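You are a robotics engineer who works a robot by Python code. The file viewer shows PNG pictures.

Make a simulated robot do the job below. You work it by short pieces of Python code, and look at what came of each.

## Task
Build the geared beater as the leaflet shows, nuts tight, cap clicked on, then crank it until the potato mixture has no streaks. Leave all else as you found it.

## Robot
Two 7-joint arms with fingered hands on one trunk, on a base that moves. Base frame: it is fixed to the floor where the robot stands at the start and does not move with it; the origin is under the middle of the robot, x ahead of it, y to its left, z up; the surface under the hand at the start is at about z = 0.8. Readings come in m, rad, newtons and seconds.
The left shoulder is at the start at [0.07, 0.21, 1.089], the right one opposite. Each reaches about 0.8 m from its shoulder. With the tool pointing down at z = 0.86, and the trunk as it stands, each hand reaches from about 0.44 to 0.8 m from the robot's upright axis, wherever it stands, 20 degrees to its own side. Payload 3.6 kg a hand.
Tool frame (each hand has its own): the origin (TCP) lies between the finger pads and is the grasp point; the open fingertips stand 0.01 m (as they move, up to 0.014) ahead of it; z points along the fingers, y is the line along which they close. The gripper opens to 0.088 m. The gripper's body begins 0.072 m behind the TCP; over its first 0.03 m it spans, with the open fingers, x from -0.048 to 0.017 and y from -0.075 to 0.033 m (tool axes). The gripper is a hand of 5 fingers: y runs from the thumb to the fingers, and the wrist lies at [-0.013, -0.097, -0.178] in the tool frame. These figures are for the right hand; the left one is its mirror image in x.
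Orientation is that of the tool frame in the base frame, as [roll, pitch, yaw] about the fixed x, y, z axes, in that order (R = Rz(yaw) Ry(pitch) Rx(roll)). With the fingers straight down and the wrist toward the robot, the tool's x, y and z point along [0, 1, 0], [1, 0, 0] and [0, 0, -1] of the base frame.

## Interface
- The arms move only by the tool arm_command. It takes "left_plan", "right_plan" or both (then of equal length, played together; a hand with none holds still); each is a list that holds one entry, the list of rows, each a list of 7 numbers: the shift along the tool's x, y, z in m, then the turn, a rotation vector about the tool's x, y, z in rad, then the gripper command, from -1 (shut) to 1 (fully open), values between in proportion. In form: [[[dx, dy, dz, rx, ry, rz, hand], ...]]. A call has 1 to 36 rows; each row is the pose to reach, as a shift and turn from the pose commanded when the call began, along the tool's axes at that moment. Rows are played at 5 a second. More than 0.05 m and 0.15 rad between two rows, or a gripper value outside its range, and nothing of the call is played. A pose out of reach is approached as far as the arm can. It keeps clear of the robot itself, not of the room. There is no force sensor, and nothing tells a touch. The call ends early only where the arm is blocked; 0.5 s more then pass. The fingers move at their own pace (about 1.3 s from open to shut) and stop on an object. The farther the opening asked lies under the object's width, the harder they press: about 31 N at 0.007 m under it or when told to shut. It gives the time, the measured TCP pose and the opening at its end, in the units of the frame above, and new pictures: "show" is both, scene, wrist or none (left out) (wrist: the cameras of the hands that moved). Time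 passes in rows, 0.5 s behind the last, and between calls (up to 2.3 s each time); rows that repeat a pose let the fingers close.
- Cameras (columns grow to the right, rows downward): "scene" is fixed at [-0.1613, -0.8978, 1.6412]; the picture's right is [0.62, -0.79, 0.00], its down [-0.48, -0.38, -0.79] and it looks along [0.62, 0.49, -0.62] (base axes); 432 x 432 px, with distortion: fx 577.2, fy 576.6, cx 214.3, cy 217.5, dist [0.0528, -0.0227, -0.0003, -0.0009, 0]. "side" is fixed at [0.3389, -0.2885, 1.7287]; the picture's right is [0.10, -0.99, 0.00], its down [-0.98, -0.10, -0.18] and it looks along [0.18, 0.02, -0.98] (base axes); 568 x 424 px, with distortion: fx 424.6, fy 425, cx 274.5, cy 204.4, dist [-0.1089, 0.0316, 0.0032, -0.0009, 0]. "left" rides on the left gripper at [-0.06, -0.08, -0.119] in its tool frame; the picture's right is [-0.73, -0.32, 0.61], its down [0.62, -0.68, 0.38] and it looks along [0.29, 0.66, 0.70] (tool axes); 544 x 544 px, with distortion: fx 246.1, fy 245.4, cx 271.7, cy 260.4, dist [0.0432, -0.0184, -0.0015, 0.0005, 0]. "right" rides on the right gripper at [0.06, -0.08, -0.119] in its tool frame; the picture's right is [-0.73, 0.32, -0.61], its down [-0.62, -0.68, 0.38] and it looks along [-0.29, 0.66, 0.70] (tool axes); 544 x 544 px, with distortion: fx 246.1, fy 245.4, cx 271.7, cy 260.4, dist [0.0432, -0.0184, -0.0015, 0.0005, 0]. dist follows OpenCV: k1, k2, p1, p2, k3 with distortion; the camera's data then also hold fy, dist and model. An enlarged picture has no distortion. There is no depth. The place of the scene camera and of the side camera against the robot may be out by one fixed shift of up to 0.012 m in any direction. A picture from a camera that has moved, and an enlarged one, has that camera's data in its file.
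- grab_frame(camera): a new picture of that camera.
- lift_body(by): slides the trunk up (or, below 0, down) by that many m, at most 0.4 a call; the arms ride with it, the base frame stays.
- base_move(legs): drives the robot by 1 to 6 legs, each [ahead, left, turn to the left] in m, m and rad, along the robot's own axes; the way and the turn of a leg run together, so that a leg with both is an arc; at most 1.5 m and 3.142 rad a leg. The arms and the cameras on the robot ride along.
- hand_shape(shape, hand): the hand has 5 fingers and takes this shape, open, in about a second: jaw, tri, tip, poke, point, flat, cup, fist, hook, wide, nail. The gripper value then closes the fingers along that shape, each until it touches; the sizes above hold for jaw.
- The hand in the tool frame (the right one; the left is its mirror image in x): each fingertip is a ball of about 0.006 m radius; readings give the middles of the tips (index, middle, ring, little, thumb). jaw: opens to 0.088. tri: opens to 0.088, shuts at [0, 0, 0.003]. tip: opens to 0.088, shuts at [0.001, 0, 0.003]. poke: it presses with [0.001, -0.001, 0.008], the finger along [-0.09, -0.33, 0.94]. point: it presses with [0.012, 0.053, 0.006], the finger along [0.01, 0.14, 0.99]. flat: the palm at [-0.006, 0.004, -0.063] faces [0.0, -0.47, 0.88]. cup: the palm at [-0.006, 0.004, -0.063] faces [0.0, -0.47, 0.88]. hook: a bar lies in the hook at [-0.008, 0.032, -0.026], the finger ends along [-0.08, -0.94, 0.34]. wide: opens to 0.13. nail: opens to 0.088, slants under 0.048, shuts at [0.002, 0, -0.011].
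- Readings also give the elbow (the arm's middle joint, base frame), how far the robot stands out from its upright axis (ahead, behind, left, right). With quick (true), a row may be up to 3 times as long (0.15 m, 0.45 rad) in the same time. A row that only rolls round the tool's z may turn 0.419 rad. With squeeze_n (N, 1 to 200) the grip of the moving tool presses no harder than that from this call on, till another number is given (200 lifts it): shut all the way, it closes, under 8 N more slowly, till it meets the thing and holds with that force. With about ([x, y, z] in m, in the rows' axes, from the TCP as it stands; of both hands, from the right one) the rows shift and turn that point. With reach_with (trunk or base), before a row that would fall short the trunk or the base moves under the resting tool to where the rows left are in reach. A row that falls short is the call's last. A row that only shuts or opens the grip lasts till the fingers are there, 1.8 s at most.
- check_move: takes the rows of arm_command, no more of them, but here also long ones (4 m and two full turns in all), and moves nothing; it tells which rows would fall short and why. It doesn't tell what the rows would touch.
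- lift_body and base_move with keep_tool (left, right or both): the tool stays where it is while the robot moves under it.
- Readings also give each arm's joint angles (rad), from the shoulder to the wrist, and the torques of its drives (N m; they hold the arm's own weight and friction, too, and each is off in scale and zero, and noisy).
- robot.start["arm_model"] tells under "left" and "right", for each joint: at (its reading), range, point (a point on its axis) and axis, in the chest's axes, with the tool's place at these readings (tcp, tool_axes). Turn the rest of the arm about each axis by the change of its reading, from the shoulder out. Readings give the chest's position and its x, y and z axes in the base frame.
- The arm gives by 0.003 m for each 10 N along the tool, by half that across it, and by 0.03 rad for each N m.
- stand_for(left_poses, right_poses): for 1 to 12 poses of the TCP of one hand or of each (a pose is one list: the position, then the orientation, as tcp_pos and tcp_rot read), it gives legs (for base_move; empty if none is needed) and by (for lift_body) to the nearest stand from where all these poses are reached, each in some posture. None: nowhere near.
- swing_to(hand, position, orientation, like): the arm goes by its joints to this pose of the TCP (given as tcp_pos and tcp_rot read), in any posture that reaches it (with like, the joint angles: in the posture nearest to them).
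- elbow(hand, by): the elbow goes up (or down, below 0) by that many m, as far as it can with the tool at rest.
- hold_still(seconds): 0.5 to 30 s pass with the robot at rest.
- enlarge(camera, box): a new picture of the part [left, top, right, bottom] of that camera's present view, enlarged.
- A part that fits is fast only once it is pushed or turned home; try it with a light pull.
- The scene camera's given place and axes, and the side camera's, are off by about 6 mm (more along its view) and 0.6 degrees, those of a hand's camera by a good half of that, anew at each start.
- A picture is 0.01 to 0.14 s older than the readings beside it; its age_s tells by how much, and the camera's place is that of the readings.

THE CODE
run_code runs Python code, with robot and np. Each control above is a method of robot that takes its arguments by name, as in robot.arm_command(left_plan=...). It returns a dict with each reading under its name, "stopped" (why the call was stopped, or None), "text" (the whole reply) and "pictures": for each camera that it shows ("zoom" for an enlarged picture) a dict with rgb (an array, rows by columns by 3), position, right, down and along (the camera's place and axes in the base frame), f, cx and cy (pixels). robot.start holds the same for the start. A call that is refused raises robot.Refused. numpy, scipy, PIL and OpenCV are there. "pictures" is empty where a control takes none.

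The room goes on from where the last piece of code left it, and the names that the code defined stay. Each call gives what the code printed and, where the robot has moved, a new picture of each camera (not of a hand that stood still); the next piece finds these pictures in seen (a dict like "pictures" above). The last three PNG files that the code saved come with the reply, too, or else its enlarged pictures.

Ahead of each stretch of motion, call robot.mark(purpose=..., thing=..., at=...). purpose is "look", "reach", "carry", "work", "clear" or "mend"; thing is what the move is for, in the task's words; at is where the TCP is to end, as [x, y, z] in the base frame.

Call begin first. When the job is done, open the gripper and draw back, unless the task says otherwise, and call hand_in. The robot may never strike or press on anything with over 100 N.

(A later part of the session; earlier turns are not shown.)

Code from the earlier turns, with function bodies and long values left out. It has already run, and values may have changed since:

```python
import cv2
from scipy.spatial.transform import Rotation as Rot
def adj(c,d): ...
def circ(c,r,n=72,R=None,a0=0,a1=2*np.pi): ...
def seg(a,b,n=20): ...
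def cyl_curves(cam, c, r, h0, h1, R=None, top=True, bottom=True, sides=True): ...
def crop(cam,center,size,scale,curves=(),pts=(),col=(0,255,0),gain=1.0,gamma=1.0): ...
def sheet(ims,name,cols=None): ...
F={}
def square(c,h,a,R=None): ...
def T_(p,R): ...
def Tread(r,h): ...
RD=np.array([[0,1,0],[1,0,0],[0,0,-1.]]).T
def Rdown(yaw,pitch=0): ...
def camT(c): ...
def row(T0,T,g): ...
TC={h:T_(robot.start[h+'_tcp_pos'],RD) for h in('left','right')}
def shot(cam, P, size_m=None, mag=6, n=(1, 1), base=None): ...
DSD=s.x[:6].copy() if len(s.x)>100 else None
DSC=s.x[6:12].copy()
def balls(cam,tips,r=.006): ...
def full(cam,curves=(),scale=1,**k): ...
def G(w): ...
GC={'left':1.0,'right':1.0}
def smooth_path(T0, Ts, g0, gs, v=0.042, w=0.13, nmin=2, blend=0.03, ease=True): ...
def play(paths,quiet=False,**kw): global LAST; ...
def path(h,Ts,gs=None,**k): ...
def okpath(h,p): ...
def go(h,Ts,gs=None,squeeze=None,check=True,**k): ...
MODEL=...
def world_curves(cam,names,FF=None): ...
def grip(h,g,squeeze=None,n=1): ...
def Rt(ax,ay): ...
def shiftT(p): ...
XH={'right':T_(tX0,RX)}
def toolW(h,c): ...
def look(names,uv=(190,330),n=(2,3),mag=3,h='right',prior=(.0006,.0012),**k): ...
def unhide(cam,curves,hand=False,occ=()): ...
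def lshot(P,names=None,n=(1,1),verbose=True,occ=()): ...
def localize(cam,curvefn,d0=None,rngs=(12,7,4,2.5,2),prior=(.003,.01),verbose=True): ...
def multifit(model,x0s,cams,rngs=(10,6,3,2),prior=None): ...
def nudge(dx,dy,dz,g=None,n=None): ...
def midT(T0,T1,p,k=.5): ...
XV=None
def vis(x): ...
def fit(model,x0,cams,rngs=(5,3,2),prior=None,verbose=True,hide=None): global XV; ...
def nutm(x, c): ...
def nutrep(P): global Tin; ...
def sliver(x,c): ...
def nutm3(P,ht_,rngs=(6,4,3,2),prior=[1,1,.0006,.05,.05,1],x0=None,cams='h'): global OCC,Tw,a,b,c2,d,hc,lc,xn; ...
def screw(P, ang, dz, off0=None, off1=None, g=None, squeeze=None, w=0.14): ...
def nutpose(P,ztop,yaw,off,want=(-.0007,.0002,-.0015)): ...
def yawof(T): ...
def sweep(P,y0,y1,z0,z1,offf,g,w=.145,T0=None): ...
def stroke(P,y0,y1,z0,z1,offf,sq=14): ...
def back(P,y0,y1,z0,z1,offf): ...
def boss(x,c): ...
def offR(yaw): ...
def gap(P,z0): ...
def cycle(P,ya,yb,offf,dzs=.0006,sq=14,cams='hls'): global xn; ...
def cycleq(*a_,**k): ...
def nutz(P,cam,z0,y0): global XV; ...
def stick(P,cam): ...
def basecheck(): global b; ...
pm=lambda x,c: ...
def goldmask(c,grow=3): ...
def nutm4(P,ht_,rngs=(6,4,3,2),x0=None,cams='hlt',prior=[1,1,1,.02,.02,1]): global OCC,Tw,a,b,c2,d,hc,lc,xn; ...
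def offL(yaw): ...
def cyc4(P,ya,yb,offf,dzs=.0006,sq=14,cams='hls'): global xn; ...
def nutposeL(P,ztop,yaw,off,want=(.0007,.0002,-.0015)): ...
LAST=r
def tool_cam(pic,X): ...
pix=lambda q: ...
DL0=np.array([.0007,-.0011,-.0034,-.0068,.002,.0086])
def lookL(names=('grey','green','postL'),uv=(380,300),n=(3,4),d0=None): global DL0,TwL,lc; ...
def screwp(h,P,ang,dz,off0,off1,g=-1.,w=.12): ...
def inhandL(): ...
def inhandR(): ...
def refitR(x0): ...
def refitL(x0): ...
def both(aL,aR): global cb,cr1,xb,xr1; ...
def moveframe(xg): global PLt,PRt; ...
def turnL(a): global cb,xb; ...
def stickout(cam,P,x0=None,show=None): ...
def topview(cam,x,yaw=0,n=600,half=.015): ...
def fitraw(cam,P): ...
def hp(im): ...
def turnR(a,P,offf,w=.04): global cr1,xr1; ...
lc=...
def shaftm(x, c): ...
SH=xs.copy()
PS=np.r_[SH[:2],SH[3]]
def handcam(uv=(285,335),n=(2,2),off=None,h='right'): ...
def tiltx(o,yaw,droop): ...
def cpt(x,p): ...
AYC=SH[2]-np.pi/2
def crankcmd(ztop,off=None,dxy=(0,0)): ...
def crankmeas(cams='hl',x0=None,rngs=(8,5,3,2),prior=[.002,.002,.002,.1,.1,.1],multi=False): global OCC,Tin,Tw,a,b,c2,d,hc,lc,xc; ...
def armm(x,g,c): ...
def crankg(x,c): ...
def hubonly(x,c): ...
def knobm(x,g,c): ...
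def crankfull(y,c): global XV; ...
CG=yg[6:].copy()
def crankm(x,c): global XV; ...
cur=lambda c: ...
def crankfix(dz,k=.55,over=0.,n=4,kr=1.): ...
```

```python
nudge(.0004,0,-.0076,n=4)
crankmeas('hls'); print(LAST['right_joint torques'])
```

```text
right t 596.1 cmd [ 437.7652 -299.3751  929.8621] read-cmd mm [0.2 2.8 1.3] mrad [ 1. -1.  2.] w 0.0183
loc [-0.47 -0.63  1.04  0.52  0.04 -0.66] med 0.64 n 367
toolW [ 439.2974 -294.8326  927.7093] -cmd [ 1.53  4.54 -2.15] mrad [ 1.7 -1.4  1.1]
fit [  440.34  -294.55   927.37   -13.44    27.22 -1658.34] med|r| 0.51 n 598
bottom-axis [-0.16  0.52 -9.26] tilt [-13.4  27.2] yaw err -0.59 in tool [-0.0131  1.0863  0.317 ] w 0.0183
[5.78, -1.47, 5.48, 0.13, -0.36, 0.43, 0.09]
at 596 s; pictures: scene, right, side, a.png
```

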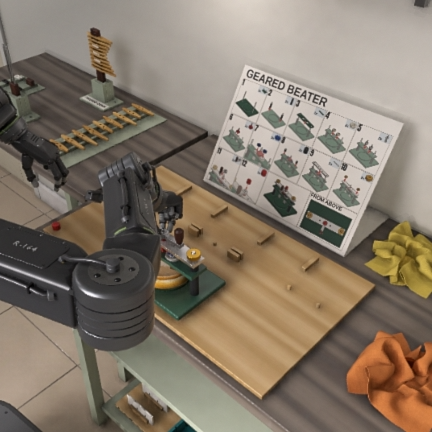

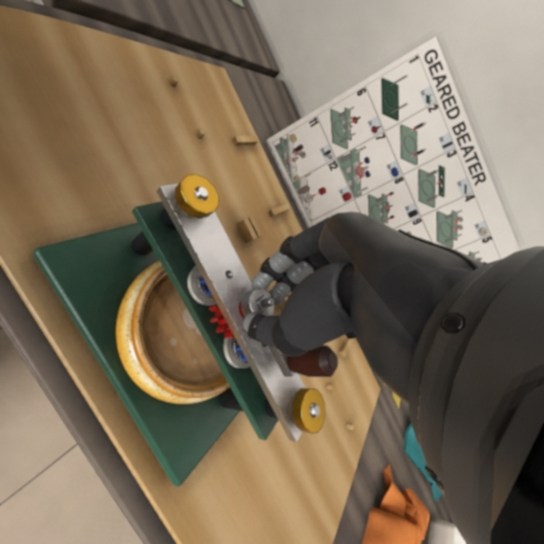

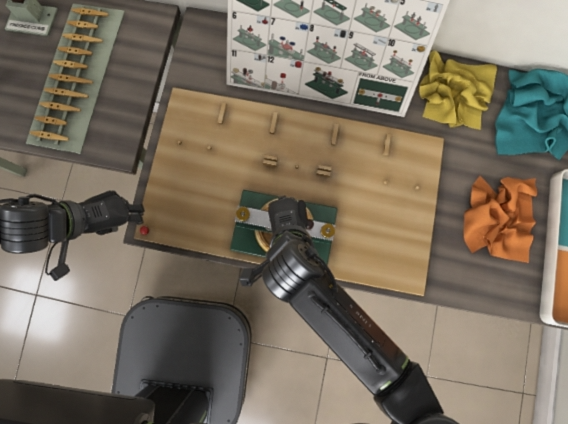

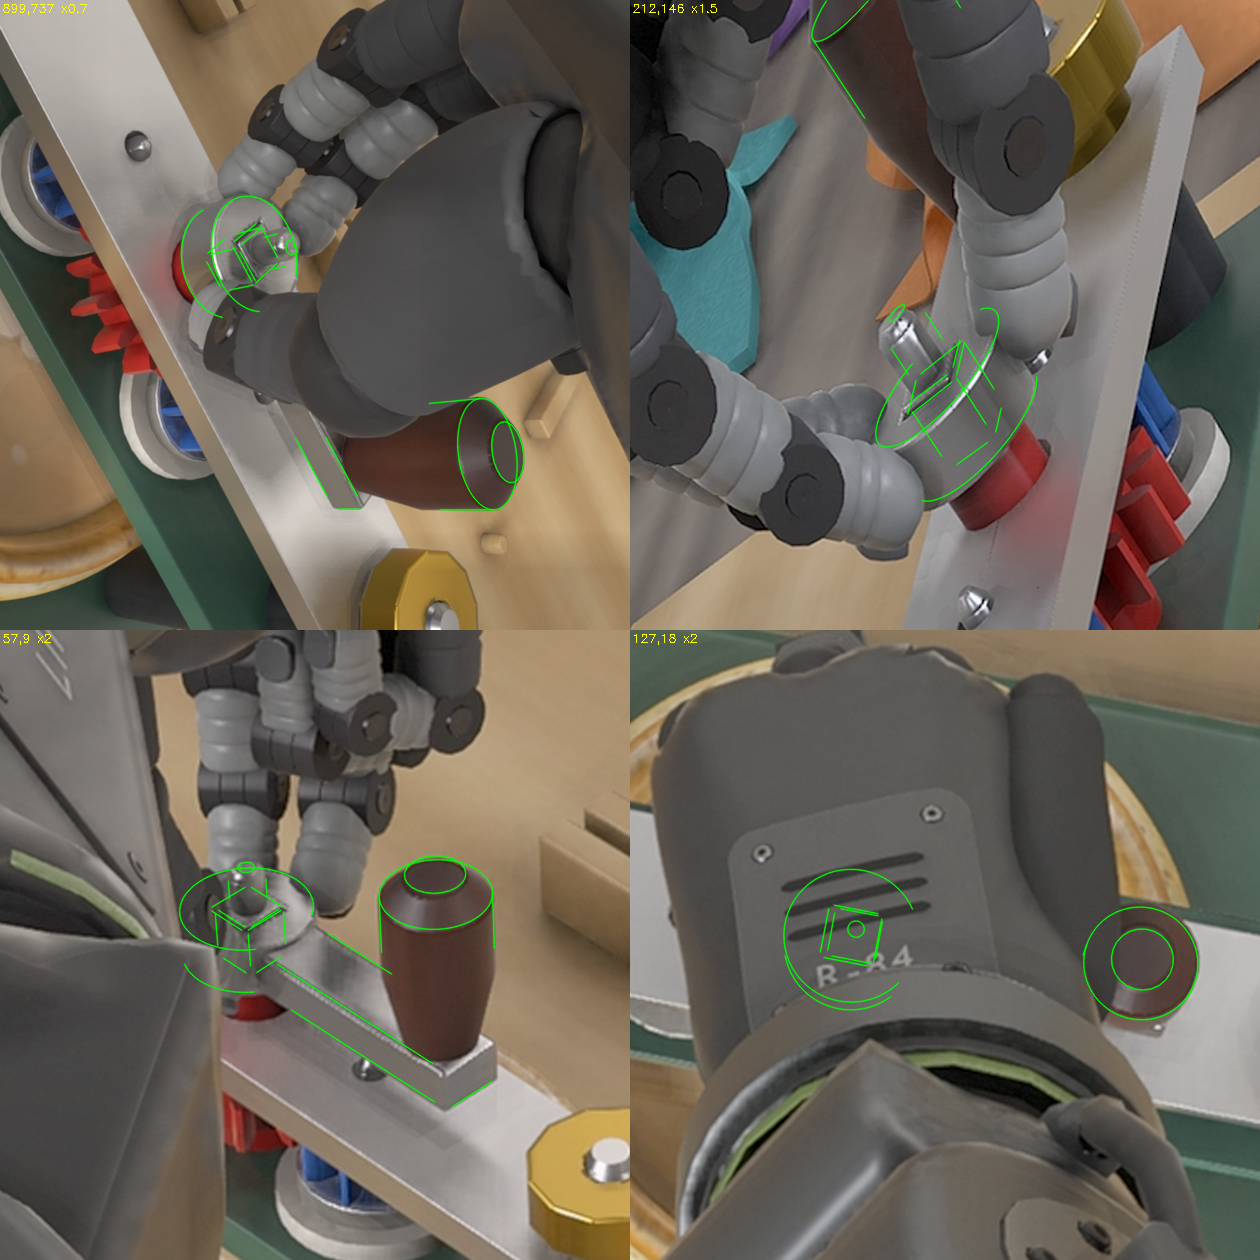

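```python
TwL=toolW('left',lc); print('left off',(TwL[:3,3]-TC['left'][:3,3])*1000,Rot.from_matrix(TwL[:3,:3]@TC['left'][:3,:3].T).as_rotvec()*1000)
Pc=np.r_[F['cap'][:2],.813]
lcc=lshot(Pc,verbose=False) if False else adj(shot('left',(347,338),mag=6),np.r_[camT(lc)[:3,3]-camT(shot('left',(347,338),mag=6))[:3,3],Rot.from_matrix(camT(lc)[:3,:3]@camT(shot('left',(347,338),mag=6))[:3,:3].T).as_rotvec()])
a=adj(shot('scene',Pc,mag=6),DSC); b=adj(shot('side',Pc,mag=6),DSD)
cur=lambda c:MODEL['cap'](F['cap'],c)
sheet([crop(lcc,Pc,240,2.5,cur(lcc),gamma=.7),crop(a,Pc,120,5,cur(a),gamma=.7),crop(b,Pc,120,5,cur(b),gamma=.7)],'a.png')
```

```text
left off [-1.2928  3.9035 -3.1863] [-5.6298  6.3007  7.0539]
at 596 s; pictures: a.png
```

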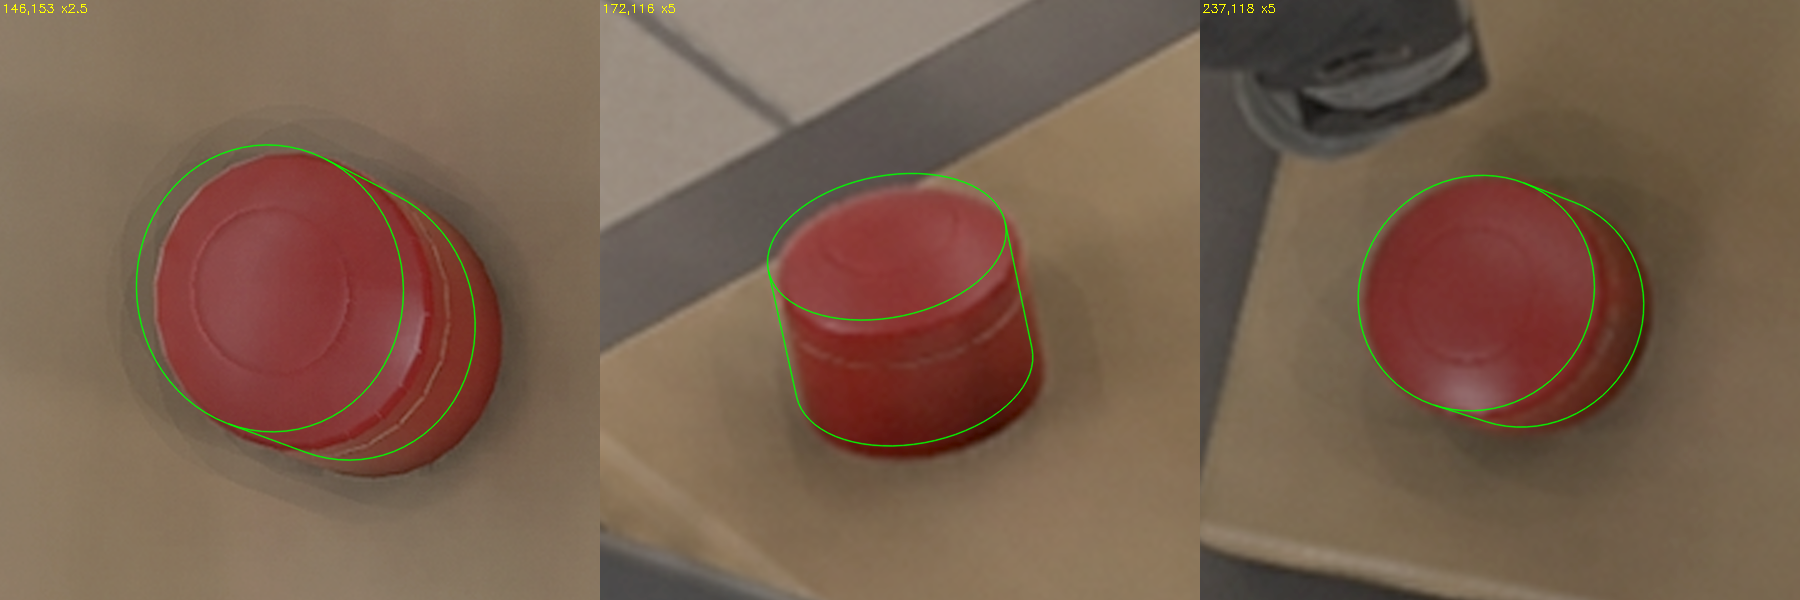

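```python
def capg(y,c): # bottom centre, tilt, r, shoulder, top r, top h
    R=Rt(y[3],y[4]); o=y[:3]; yv=vis(y); cv=dict(c)
    d_=Rt(yv[3],yv[4]).T@(c['position']-yv[:3]); av=np.arctan2(d_[1],d_[0]); b_=np.arccos(min(1,yv[5]/np.hypot(*d_[:2])))
    out=[circ(o,y[5],30,R,av-b_+.1,av+b_-.1),circ(o+R[:,2]*y[6],y[5],30,R,av+b_+.1,av-b_+2*np.pi-.1),circ(o+R[:,2]*y[8],y[7],30,R)]
    for s_ in(-1,1):
        e=np.array([y[5]*np.cos(av+s_*b_),y[5]*np.sin(av+s_*b_),0]); out.append(seg(o+R@(e+[0,0,.001]),o+R@(e+[0,0,y[6]-.001]),8))
    return out
for c_ in (lcc,a,b): print(fit(capg,[.4038,.0068,.8052,0,0,.009,.0115,.005,.013],[c_],rngs=(8,5,3,2),prior=[.003,.003,.0001,.0001,.0001,.001,.002,.001,.002],verbose=False)*1000)
yc=fit(capg,[.4038,.0068,.8052,0,0,.009,.0115,.005,.013],[lcc,a,b],rngs=(8,5,3,2),prior=[.003,.003,.003,.0001,.0001,.001,.002,.001,.002])
cur=lambda c:capg(yc,c)
sheet([crop(lcc,Pc,240,2.5,cur(lcc),gamma=.7),crop(a,Pc,120,5,cur(a),gamma=.7),crop(b,Pc,120,5,cur(b),gamma=.7)],'a.png')
```

```text
[403.3037   7.927  805.2      0.0001   0.0004   9.0383  11.738    5.0125  15.2961]
[404.4118   6.3004 805.2002   0.0002  -0.0003   8.7606  12.4051   8.7475  12.3071]
[404.2632   6.9847 805.2004   0.0002   0.0007   8.9219  11.8921   8.657   12.7583]
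fit [403.93   7.68 803.7    0.    -0.     9.11  11.76   5.05  15.35] med|r| 0.32 n 248
at 596 s; pictures: a.png
```

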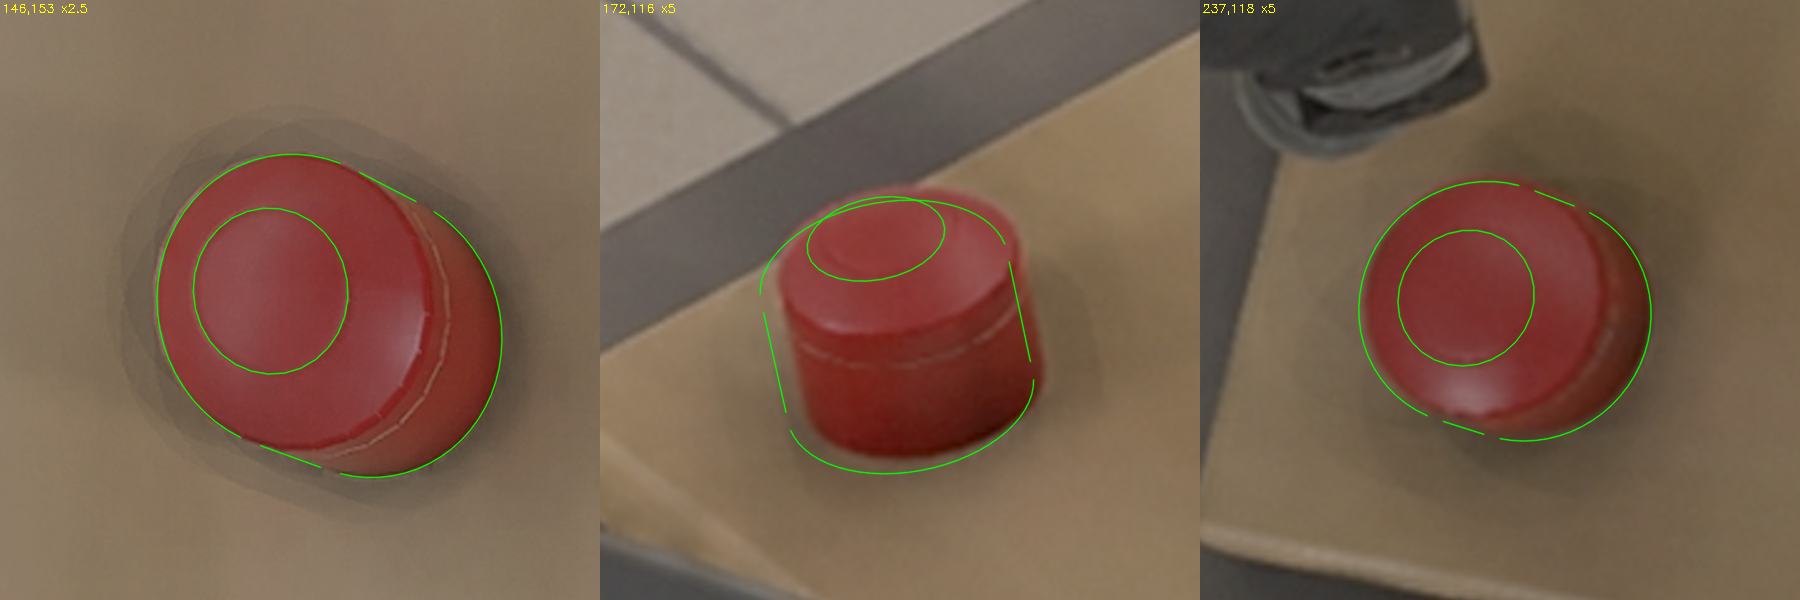

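```python
CAPG=np.array([.009,.0118,.005,.0153])
def capm(x,c):
    global XV
    xv=XV; XV=None if xv is None else np.r_[xv[:5],CAPG]
    try: return capg(np.r_[x[:5],CAPG],c)
    finally: XV=xv
xk=fit(capm,[.4033,.0079,.8055,0,0],[lcc],rngs=(8,5,3,2),prior=[.003,.003,.0001,.0001,.0001]); PK=xk[:3].copy()
robot.mark(purpose='carry',thing='crank',at=(TC['right'][:3,3]-[0,0,.0015]).round(4).tolist())
nudge(0,0,-.0016,n=2)
T0=TC['right'].copy()
robot.mark(purpose='clear',thing='crank',at=[.44,-.455,.99])
play({'right':[(T0,G(.033))]},quiet=True)
Twait=T_(np.array([.44,-.455,.99]),Rdown(40,0))
pR=smooth_path(T0,[shiftT([0,0,.05])@T0,midT(T0,Twait,[.44,-.36,.995],.5),Twait],G(.033),[G(.033)]*3,blend=.015)
offLH=np.array([-.0013,.0039,-.0035])
def capcmd(P,yaw,off,dz=0,want=(0.0003,.0003,.0115)):
    R=Rdown(yaw,0); return T_(np.array(P)+[0,0,dz]-R@np.array(want)-off,R)
Tk=capcmd(PK,-60,offLH,.02)
pL=path('left',[Tk],G(.029),v=.02)
assert okpath('right',pR) and okpath('left',pL)
robot.mark(purpose='reach',thing='red cap',at=capcmd(PK,-60,offLH)[:3,3].round(4).tolist())
play({'right':pR,'left':pL})
def capinhand(x0,rngs=(14,9,5,3,2),prior=[.003,.003,.003,.003,.003]):
    cam=shot('left',(285,310),mag=5); ct=tool_cam(cam,T_(np.zeros(3),RD)@XH['left'])
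    x=fit(capm,x0,[ct],rngs=rngs,prior=prior); return x,ct
xi,ct=capinhand([0,0,-.0315,0,0],prior=[.004,.004,.001,.003,.003])
a=adj(shot('scene',PK+[0,0,.02],mag=6),DSC); b=adj(shot('side',PK+[0,0,.02],mag=6),DSD)
TwL=shiftT(offLH)@TC['left']; tl=np.array(LAST['left_fingertips'])[[0,1,4]]@TwL[:3,:3].T+TwL[:3,3]
sheet([full(ct,capm(xi,ct),gamma=.7),full(a,capm(xk,a)+balls(a,tl),1.25,gamma=.7),full(b,capm(xk,b)+balls(b,tl),gamma=.7)],'a.png')
```

```text
fit [403.17   7.99 805.51   0.     0.  ] med|r| 0.15 n 99
right t 596.8 cmd [ 437.7652 -299.3751  928.2621] read-cmd mm [-0.4  1.   3. ] mrad [-1. -3.  1.] w 0.0184
right t 600.4 cmd [ 440. -455.  990.] read-cmd mm [ 0.4  1.1 -1.1] mrad [ 4. -5. -2.] w 0.0321
left t 600.4 cmd [404.0574   4.1971 840.5131] read-cmd mm [ 1.5 -0.6 -0.6] mrad [-2.  1. -2.] w 0.0286
fit [ -0.08  -0.22 -30.15   1.19  -0.07] med|r| 0.17 n 82
at 600 s; pictures: scene, right, left, side, a.png
```

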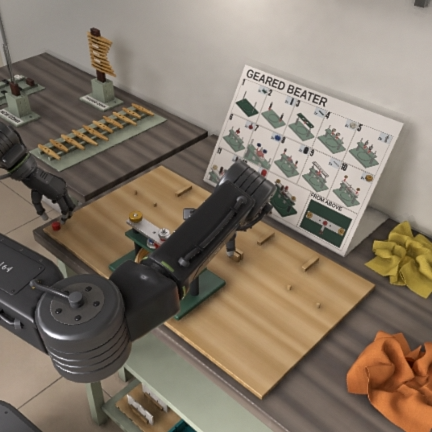

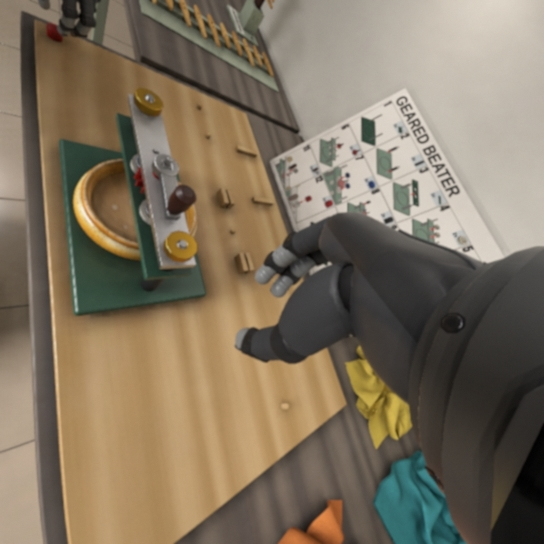

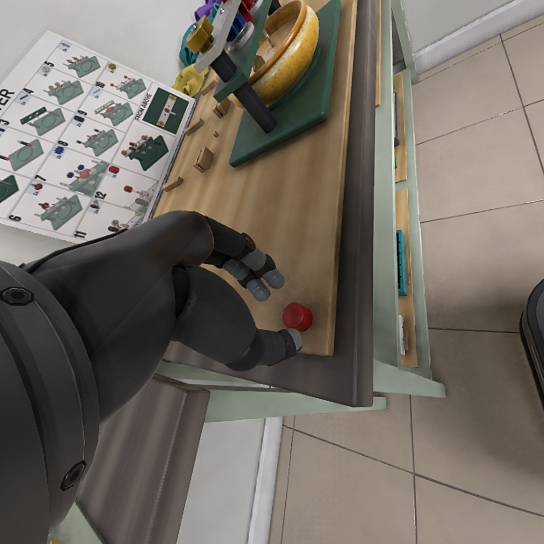

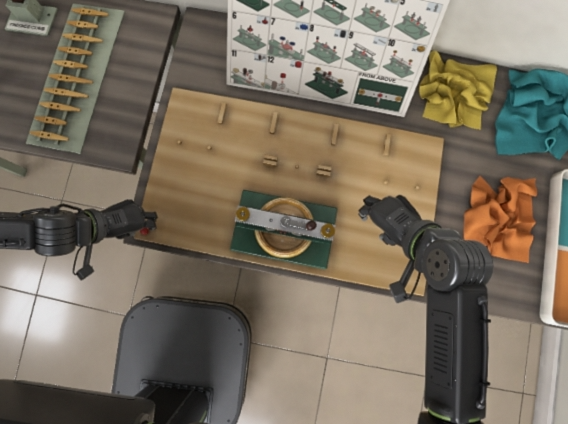

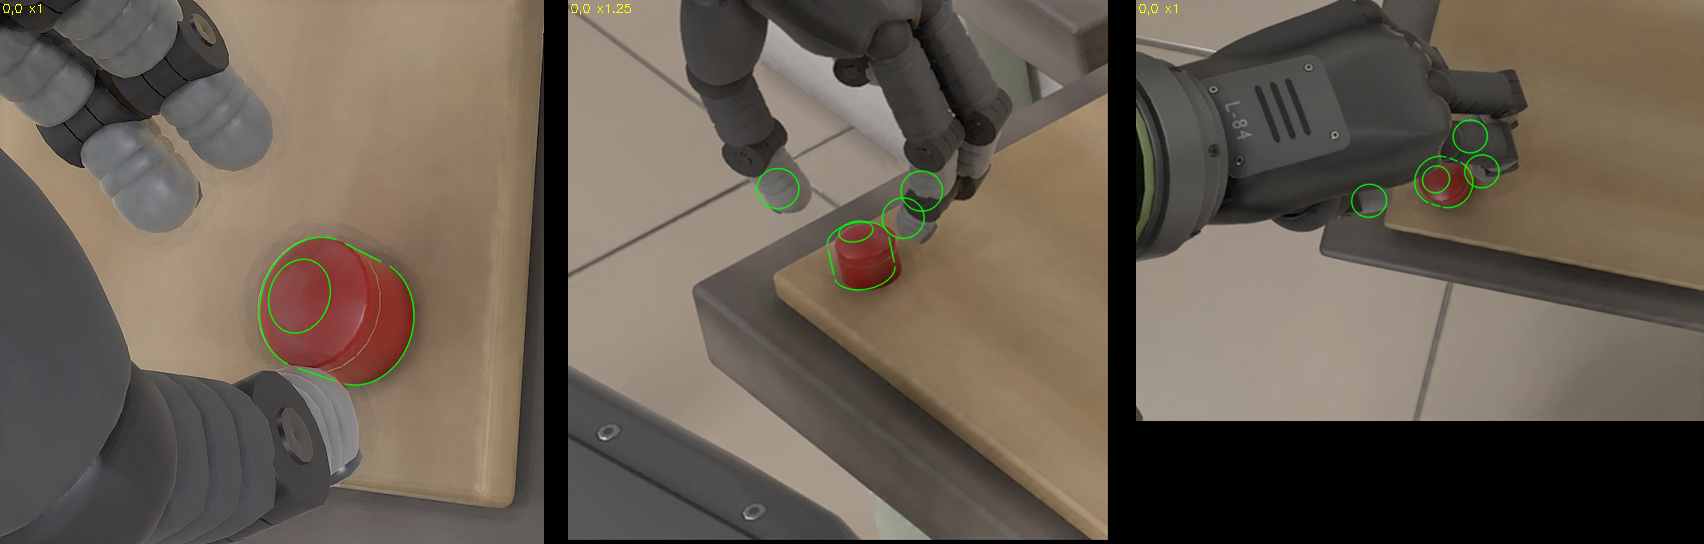

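```python
def nudgeL(dx,dy,dz,g=None,n=None,**k):
    T0=TC['left'].copy(); n=n or max(2,int(np.ceil(abs(dz)/.003))+1); g=GC['left'] if g is None else g
    u=np.arange(1,n+1)/n; uz=u*u*(3-2*u); ul=np.minimum(1,u*1.8)
    return play({'left':[(shiftT([dx*l,dy*l,dz*z])@T0,g) for l,z in zip(ul,uz)]},**k)
nudgeL(0,0,-.0187,n=5)
xi,ct=capinhand([0,0,-.0115,0,0],prior=[.004,.004,.001,.003,.003])
OCC=[]
c2,d,Tw=look(['grey','green','nutL','nutR'],uv=(150,190),n=(2,3),mag=6,prior=(.0015,.002)); rc=c2; RW0=camT(rc)
b=adj(shot('side',PS+[0,-.015,0],mag=6),DSD)
xc=fit(lambda x,c:hubonly(x,c)+knobm(x,CG[4:],c),np.r_[SH[:2],.9268,0,0,AYC],[rc,b],rngs=(8,5,3,2),prior=[.002,.002,.002,.05,.05,.1]); print(np.degrees(xc[5]))
pin=lambda x,c:[circ(x[:3],.0013,20)]+(cyl_curves(c,[x[0],x[1],0],.003,x[2]-.007,x[2]-.0025,top=False,bottom=False) if c is not b else [circ(x[:3]-[0,0,.002],.003,24)])+square([x[0],x[1],x[2]-.0083],.0039,xc[5])
xp=fit(pin,np.r_[SH[:2],SH[7]],[rc,b],rngs=(4,3,2))
cur=lambda c:hubonly(xc,c)+knobm(xc,CG[4:],c)+pin(xp,c)
sheet([full(ct,capm(xi,ct),gamma=.7),crop(rc,PS+[0,-.015,0],400,1.5,cur(rc),gamma=.7),crop(b,PS+[0,-.015,0],300,2,cur(b),gamma=.7)],'a.png')
```

```text
left t 602.0 cmd [404.0574   4.1971 821.8131] read-cmd mm [ 0.5 -0.2 -0.7] mrad [-2.  1. -2.] w 0.0286
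fit [  0.62   0.1  -11.85   1.4   -0.96] med|r| 0.22 n 91
loc [ 0.37 -0.4   2.15 -3.05  1.33 -1.83] med 0.58 n 712
toolW [ 442.7129 -452.5749  986.5872] -cmd [ 2.71  2.43 -3.41] mrad [ 0.  -0.8 -4.8]
fit [  440.88  -297.36   929.13     3.95    -5.11 -1690.71] med|r| 0.51 n 273
-96.87065926016292
fit [ 439.98 -296.58  937.74] med|r| 0.46 n 102
at 602 s; pictures: scene, left, side, a.png
```

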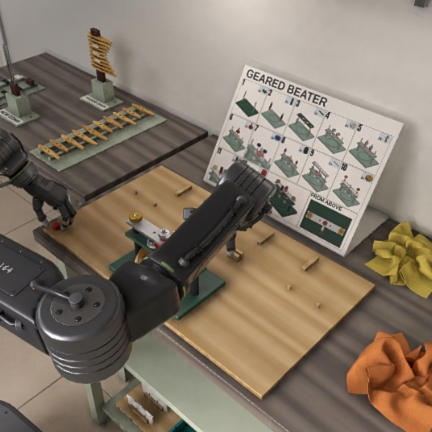

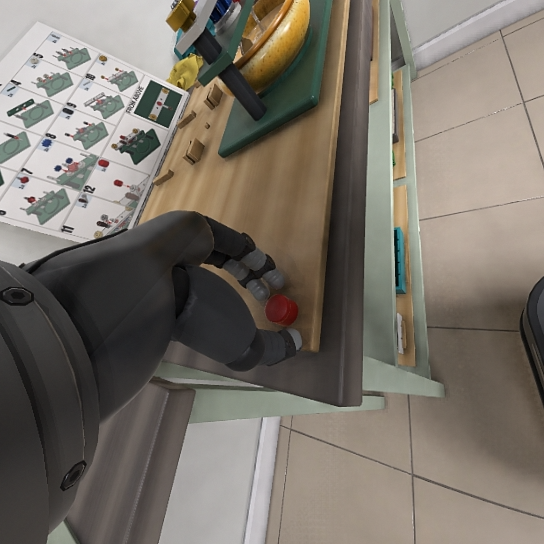

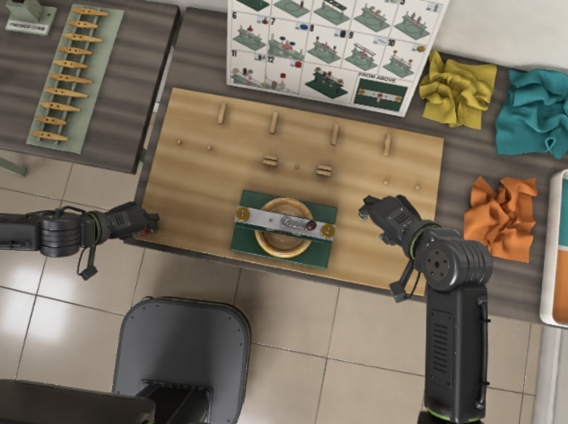

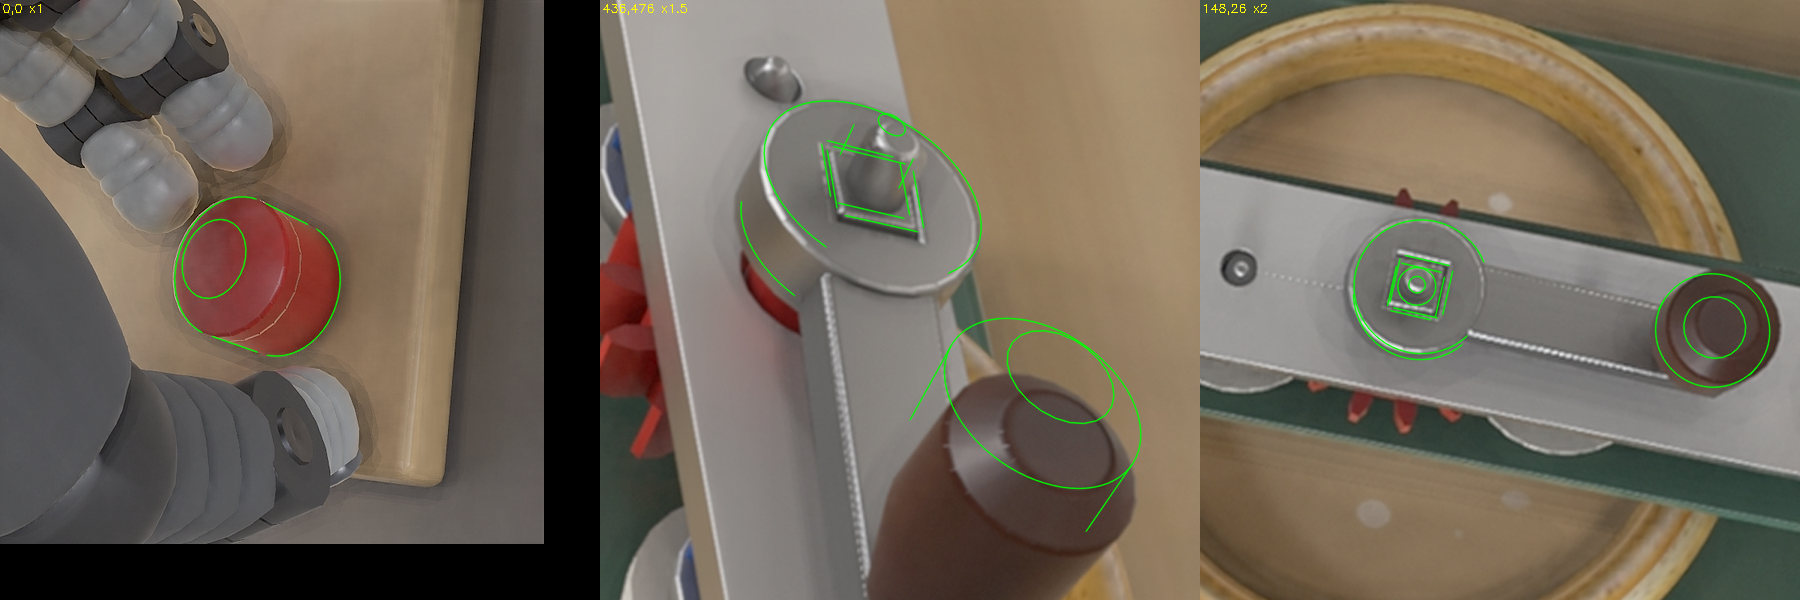

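```python
mm=lambda x,c:hubonly(x,c)+knobm(x,CG[4:],c)
xc=multifit(mm,[np.r_[.4403,-.2965,z,t,0,AYC+dy] for t in(.04,.07,.1) for z in(.927,.9285) for dy in(0,-.03)],[rc,b],rngs=(8,5,3,2),prior=[.002,.002,.002,.05,.05,.1]); print(np.degrees(xc[5]))
def pinm2(x,c): # tip, tilt
    R=Rt(x[3],x[4]); o=x[:3]
    return [circ(o,.0013,20,R)]+(cyl_curves(c,o,.003,-.007,-.0025,R=R,top=False,bottom=False) if c is not b else [circ(o-R[:,2]*.002,.003,24,R)])
xp=multifit(pinm2,[np.r_[.4403+dx,y,.9363,.03,0] for y in(-.296,-.297) for dx in(0,-.0005)],[rc,b],rngs=(4,3,2),prior=[.002,.002,.0005,.02,.02])
cur=lambda c:mm(xc,c)+pinm2(xp,c)
sheet([crop(rc,PS+[0,-.02,0.005],560,1.6,cur(rc),gamma=.7),crop(b,PS+[0,-.015,0],300,3,cur(b),gamma=.7)],'a.png')
```

```text
best 0.54 [  441.14  -296.85   927.72   103.77    29.02 -1681.97]
-96.36960007047362
best 0.54 [ 440.88 -297.64  936.85   40.21   10.89]
at 602 s; pictures: a.png
```

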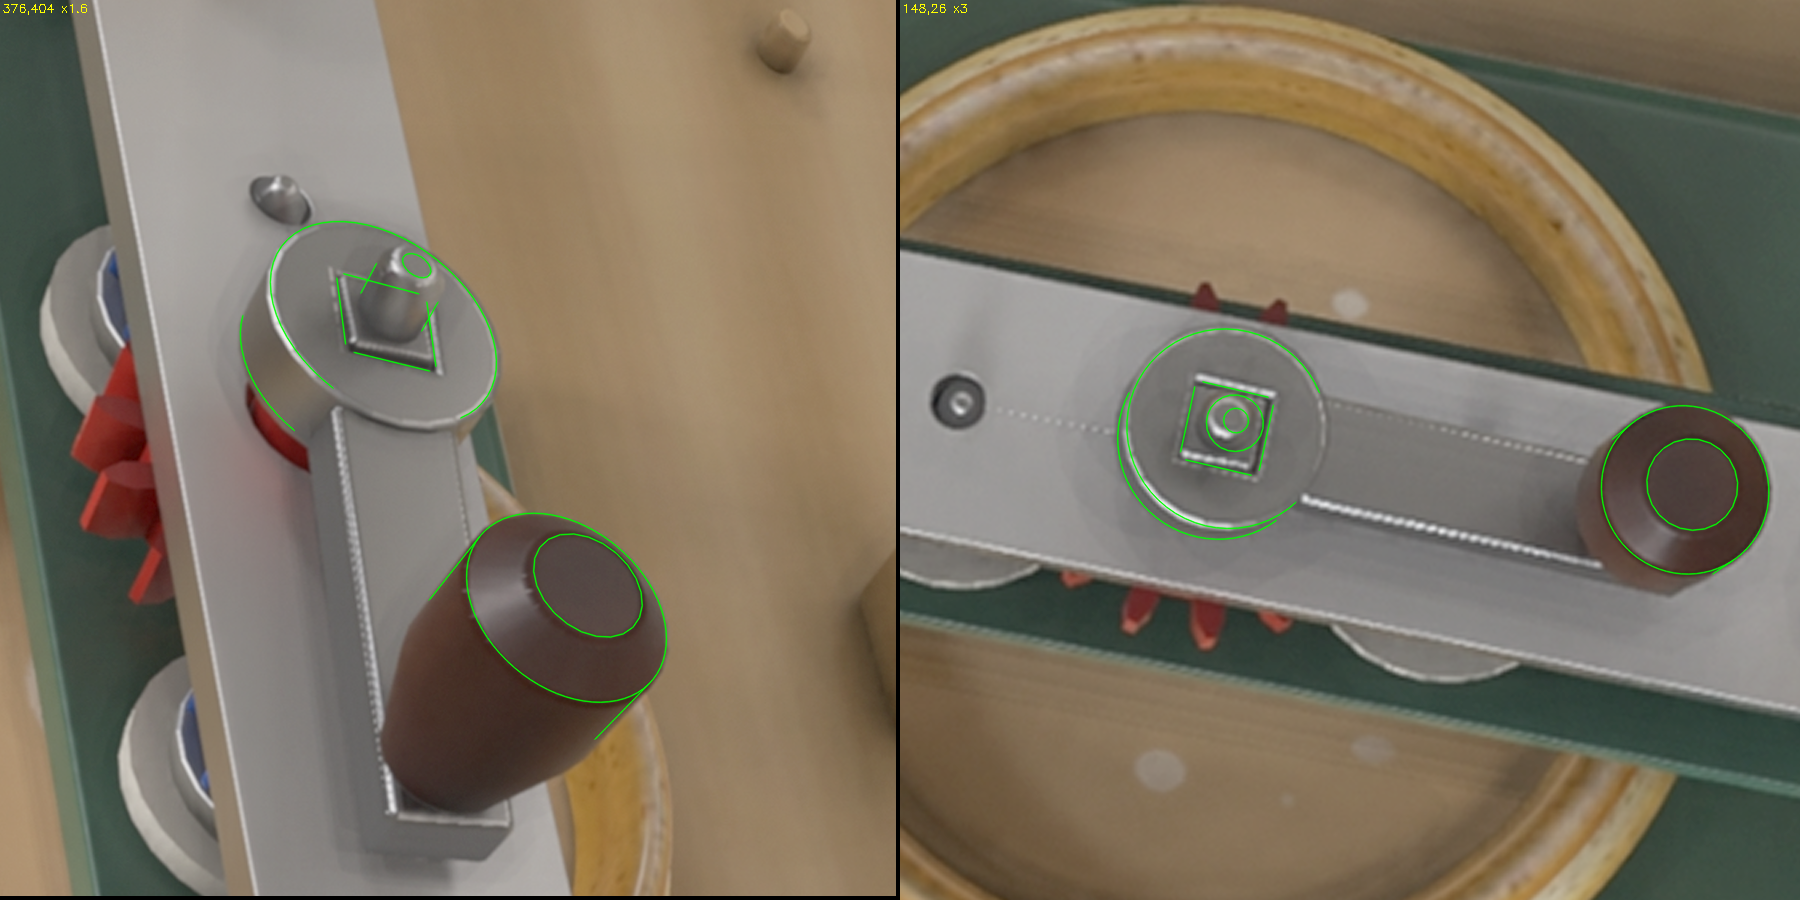

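```python
PT=np.array([.4410,-.2970,.9364])
grip('left',-1.,12)
xi,ct=capinhand([0.0005,0,-.0115,0,0],prior=[.002,.002,.001,.03,.03])
offLH=np.array([.0012,.0025,-.0047])
for y in (-15,-25,-35,-50):
    T=capcmd(PT,y,offLH,.004); print(y,robot.check_move(left_plan=[[row(TC['left'],shiftT([0,0,.17])@TC['left'],-1),row(TC['left'],shiftT([0,0,.03])@T,-1),row(TC['left'],T,-1),row(TC['left'],shiftT([0,0,-.02])@T,-1)]])['text'][:150])
sheet([full(ct,capm(xi,ct),gamma=.7)],'a.png')
```

```text
left t 603.8 cmd [404.0574   4.1971 821.8131] read-cmd mm [ 0.3 -0.5 -0.8] mrad [-2.  1. -2.] w 0.0114
fit [ 0.08  0.78 -9.99  2.05  8.88] med|r| 0.23 n 75
-15 left hand would fall short: row 2, 3, 4 (row 2: joint 2, 6 at its end (1 is at the shoulder); short by 0.026 m and 0.07 rad; no clear posture reaches 
-25 left hand would fall short: row 2, 3, 4 (row 2: joint 2 at its end (1 is at the shoulder); short by 0.015 m and 0.017 rad; no clear posture reaches th
-35 left hand would fall short: row 2, 3, 4 (row 2: joint 2 at its end (1 is at the shoulder); short by 0.004 m and 0.0 rad; no clear posture reaches the 
-50 every row is in reach
left fingertips at the last pose, as now bent (base frame): [[0.44, -0.311, 0.934], [0.452, -0.302, 0.934], [0.451, -0.281, 0.98
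at 604 s; pictures: scene, left, side, a.png
```

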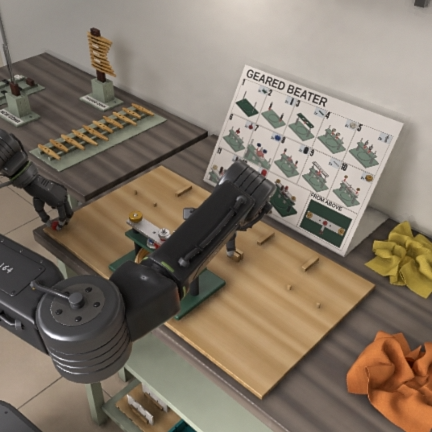

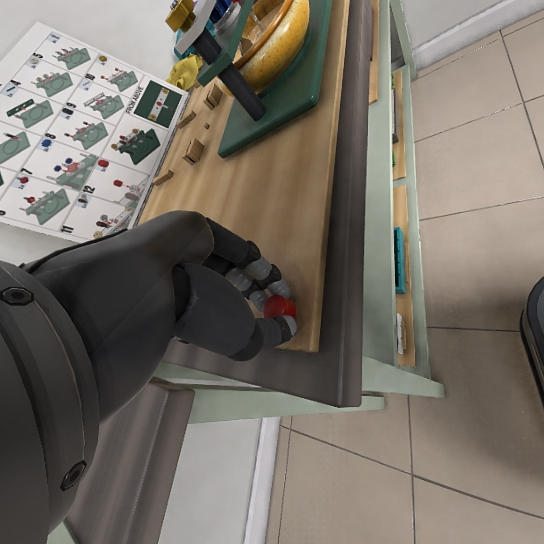

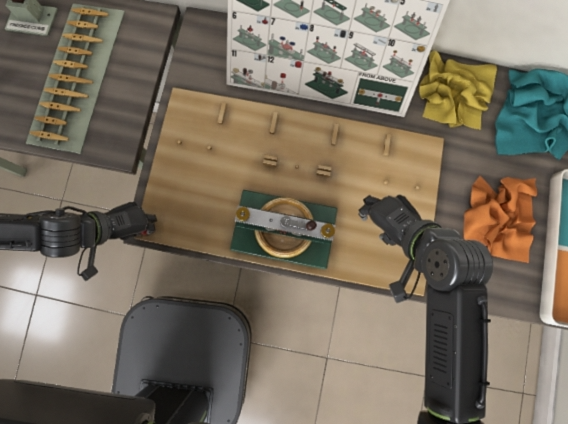

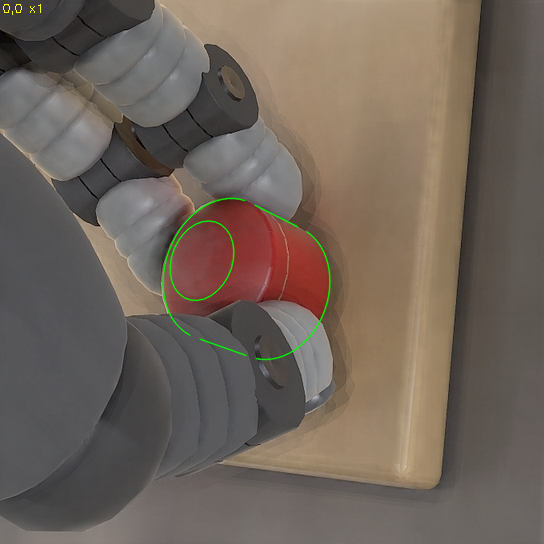

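```python
T0=TC['left'].copy()
Tg=capcmd(PT,-52,offLH,.006,want=(.0006,.0002,.0105))
robot.mark(purpose='carry',thing='red cap',at=(Tg[:3,3]-[0,0,.014]).round(4).tolist())
go('left',[shiftT([0,0,.06])@T0,midT(T0,Tg,[.42,-.10,.985],.5),midT(T0,Tg,[.439,-.285,.985],1),Tg],blend=.04)
def rshot(P,n=(2,3),names=('grey','green','nutL','nutR')):
    global RW0
    c=shot('right',P,mag=6,n=n); Tg_=camT(c)
    d=np.r_[RW0[:3,3]-Tg_[:3,3],Rot.from_matrix(RW0[:3,:3]@Tg_[:3,:3].T).as_rotvec()]
    c2_,d2=localize(c,lambda c:unhide(c,world_curves(c,list(names)),hand=True),d,rngs=(10,6,3,2),prior=(.0003,.0006),verbose=False)
    print('right cam moved',np.round((d2-d)*1000,2)); return c2_
def redmask(cam,grow=5):
    im=cam['rgb'].astype(float); m=((im[...,0]>1.5*im[...,1]+8)&(im[...,0]>1.5*im[...,2])).astype(np.uint8); m=cv2.dilate(m,np.ones((grow,grow),np.uint8))
    def f(q):
        q=np.round(q).astype(int); return m[np.clip(q[:,1],0,m.shape[0]-1),np.clip(q[:,0],0,m.shape[1]-1)]==0
    return f
def capmeas(x0=None,rngs=(10,6,3,2),pinfit=True,d0=None):
    global rc,lc,a,TwL,xk,xp,DL0
    cam=shot('left',(330,300),mag=5,n=(4,4)); Tg_=camT(cam); Tp=shiftT([.0012,.0023,-.0047])@Tread(LAST,'left')@XH['left']
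    d=np.r_[Tp[:3,3]-Tg_[:3,3],-.004,.005,.007] if d0 is None else d0
    lc,DL0=localize(cam,lambda c:world_curves(c,['grey','green','nutL','nutR']),d,rngs=(20,12,6,3,2),prior=(.0015,.003))
    TwL=toolW('left',lc); print('toolW-cmd',np.round((TwL[:3,3]-TC['left'][:3,3])*1000,2))
    rc=rshot((150,190)); a=adj(shot('scene',PT,mag=6),DSC)
    x0=np.r_[(TwL@np.r_[.0006,.0002,.0105,1])[:3],0,0] if x0 is None else x0
    xk=fit(capm,x0,[dict(c,mask=redmask(c)) for c in(lc,rc)],rngs=rngs,prior=[.002,.002,.002,.05,.05])
    print('cap bottom - pin tip',((xk[:3]-PT)*1000).round(2),'tilt',(xk[3:]*1000).round(0),'in tool',((np.linalg.inv(TwL)@np.r_[xk[:3],1])[:3]*1000).round(2),LAST['left_width'])
    cur=lambda c:capm(xk,c)+[circ(PT,.0013,20)]+cyl_curves(c,PT+[0,.0002,0],.003,-.008,-.0025,top=False,bottom=False)
    sheet([crop(lc,PT,400,1.5,cur(lc),gamma=.7),crop(rc,PT,400,1.5,cur(rc),gamma=.7),crop(a,PT,200,3,cur(a),gamma=.7)],'a.png')
capmeas()
```

```text
left t 606.9 cmd [ 439.2041 -299.7118  957.6   ] read-cmd mm [ 0.6 -0.3 -1.5] mrad [ 3.  0. -3.] w 0.0114
loc [-0.13 -2.36  0.49  3.88 -1.47 -0.42] med 0.61 n 654
toolW-cmd [ 1.38  0.5  -6.12]
right cam moved [-0.05 -0.1   0.11 -0.09  0.07  0.05]
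fit [ 441.02 -298.3   943.56   52.68   33.7 ] med|r| 0.32 n 116
cap bottom - pin tip [ 0.02 -1.3   7.16] tilt [53. 34.] in tool [ 0.92 -0.41  7.93] 0.0114
at 607 s; pictures: scene, left, side, a.png
```

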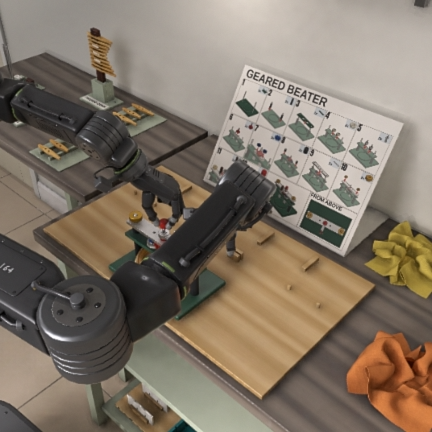

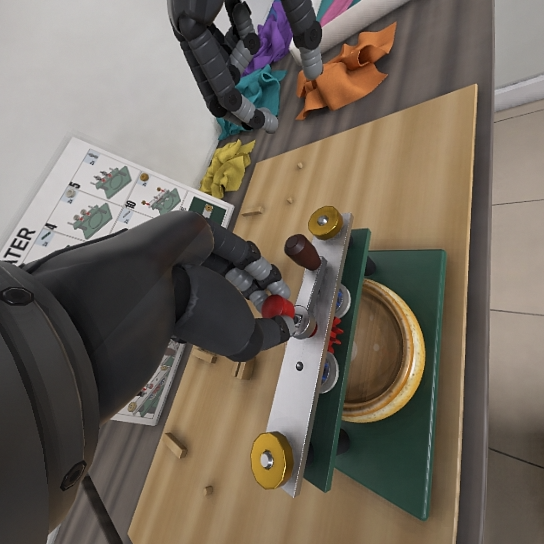

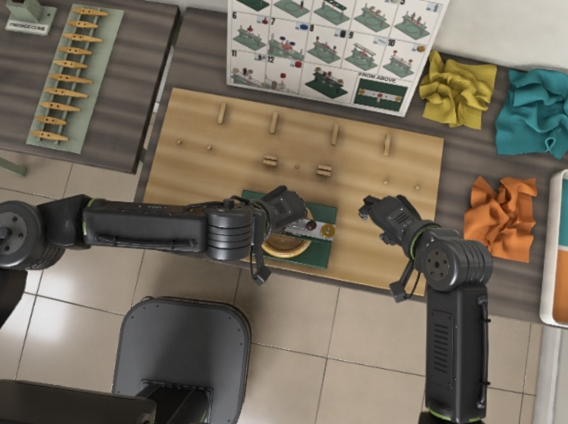

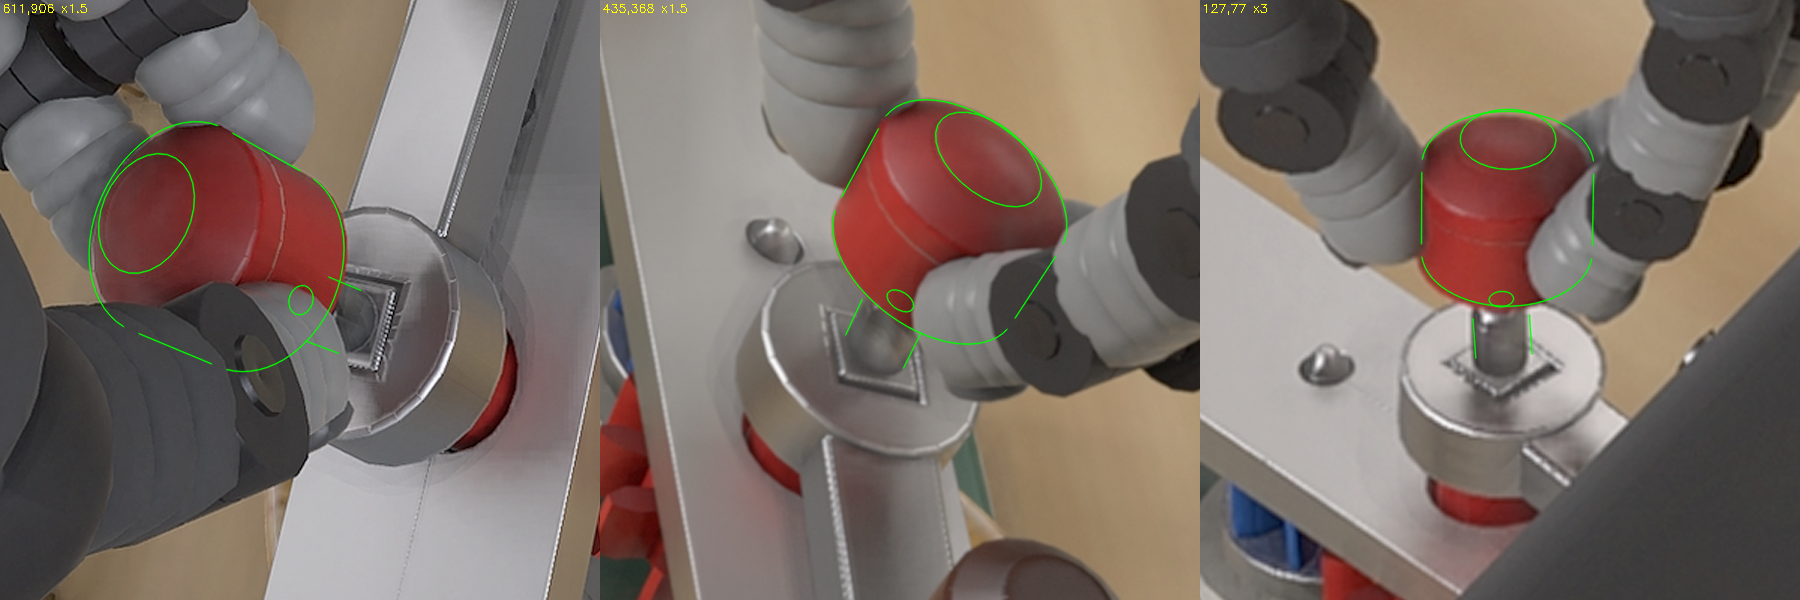

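```python
nudgeL(-.0001,.0010,-.006,n=4)
capmeas(x0=xk+[0,.001,-.006,0,0])
```

```text
left t 608.7 cmd [ 439.1041 -298.7118  951.6   ] read-cmd mm [-1.  -1.1  1. ] mrad [ 1. -0. -3.] w 0.0114
loc [ 0.87 -2.22  0.89  3.32 -0.87 -1.36] med 0.62 n 639
toolW-cmd [ 0.69  0.21 -3.36]
right cam moved [-0.25 -0.5   0.53  0.82  0.13  0.04]
fit [ 440.12 -297.53  940.62   54.54   27.08] med|r| 0.28 n 111
cap bottom - pin tip [-0.88 -0.53  4.22] tilt [55. 27.] in tool [ 0.87 -0.52  7.62] 0.0114
at 609 s; pictures: scene, left, side, a.png
```

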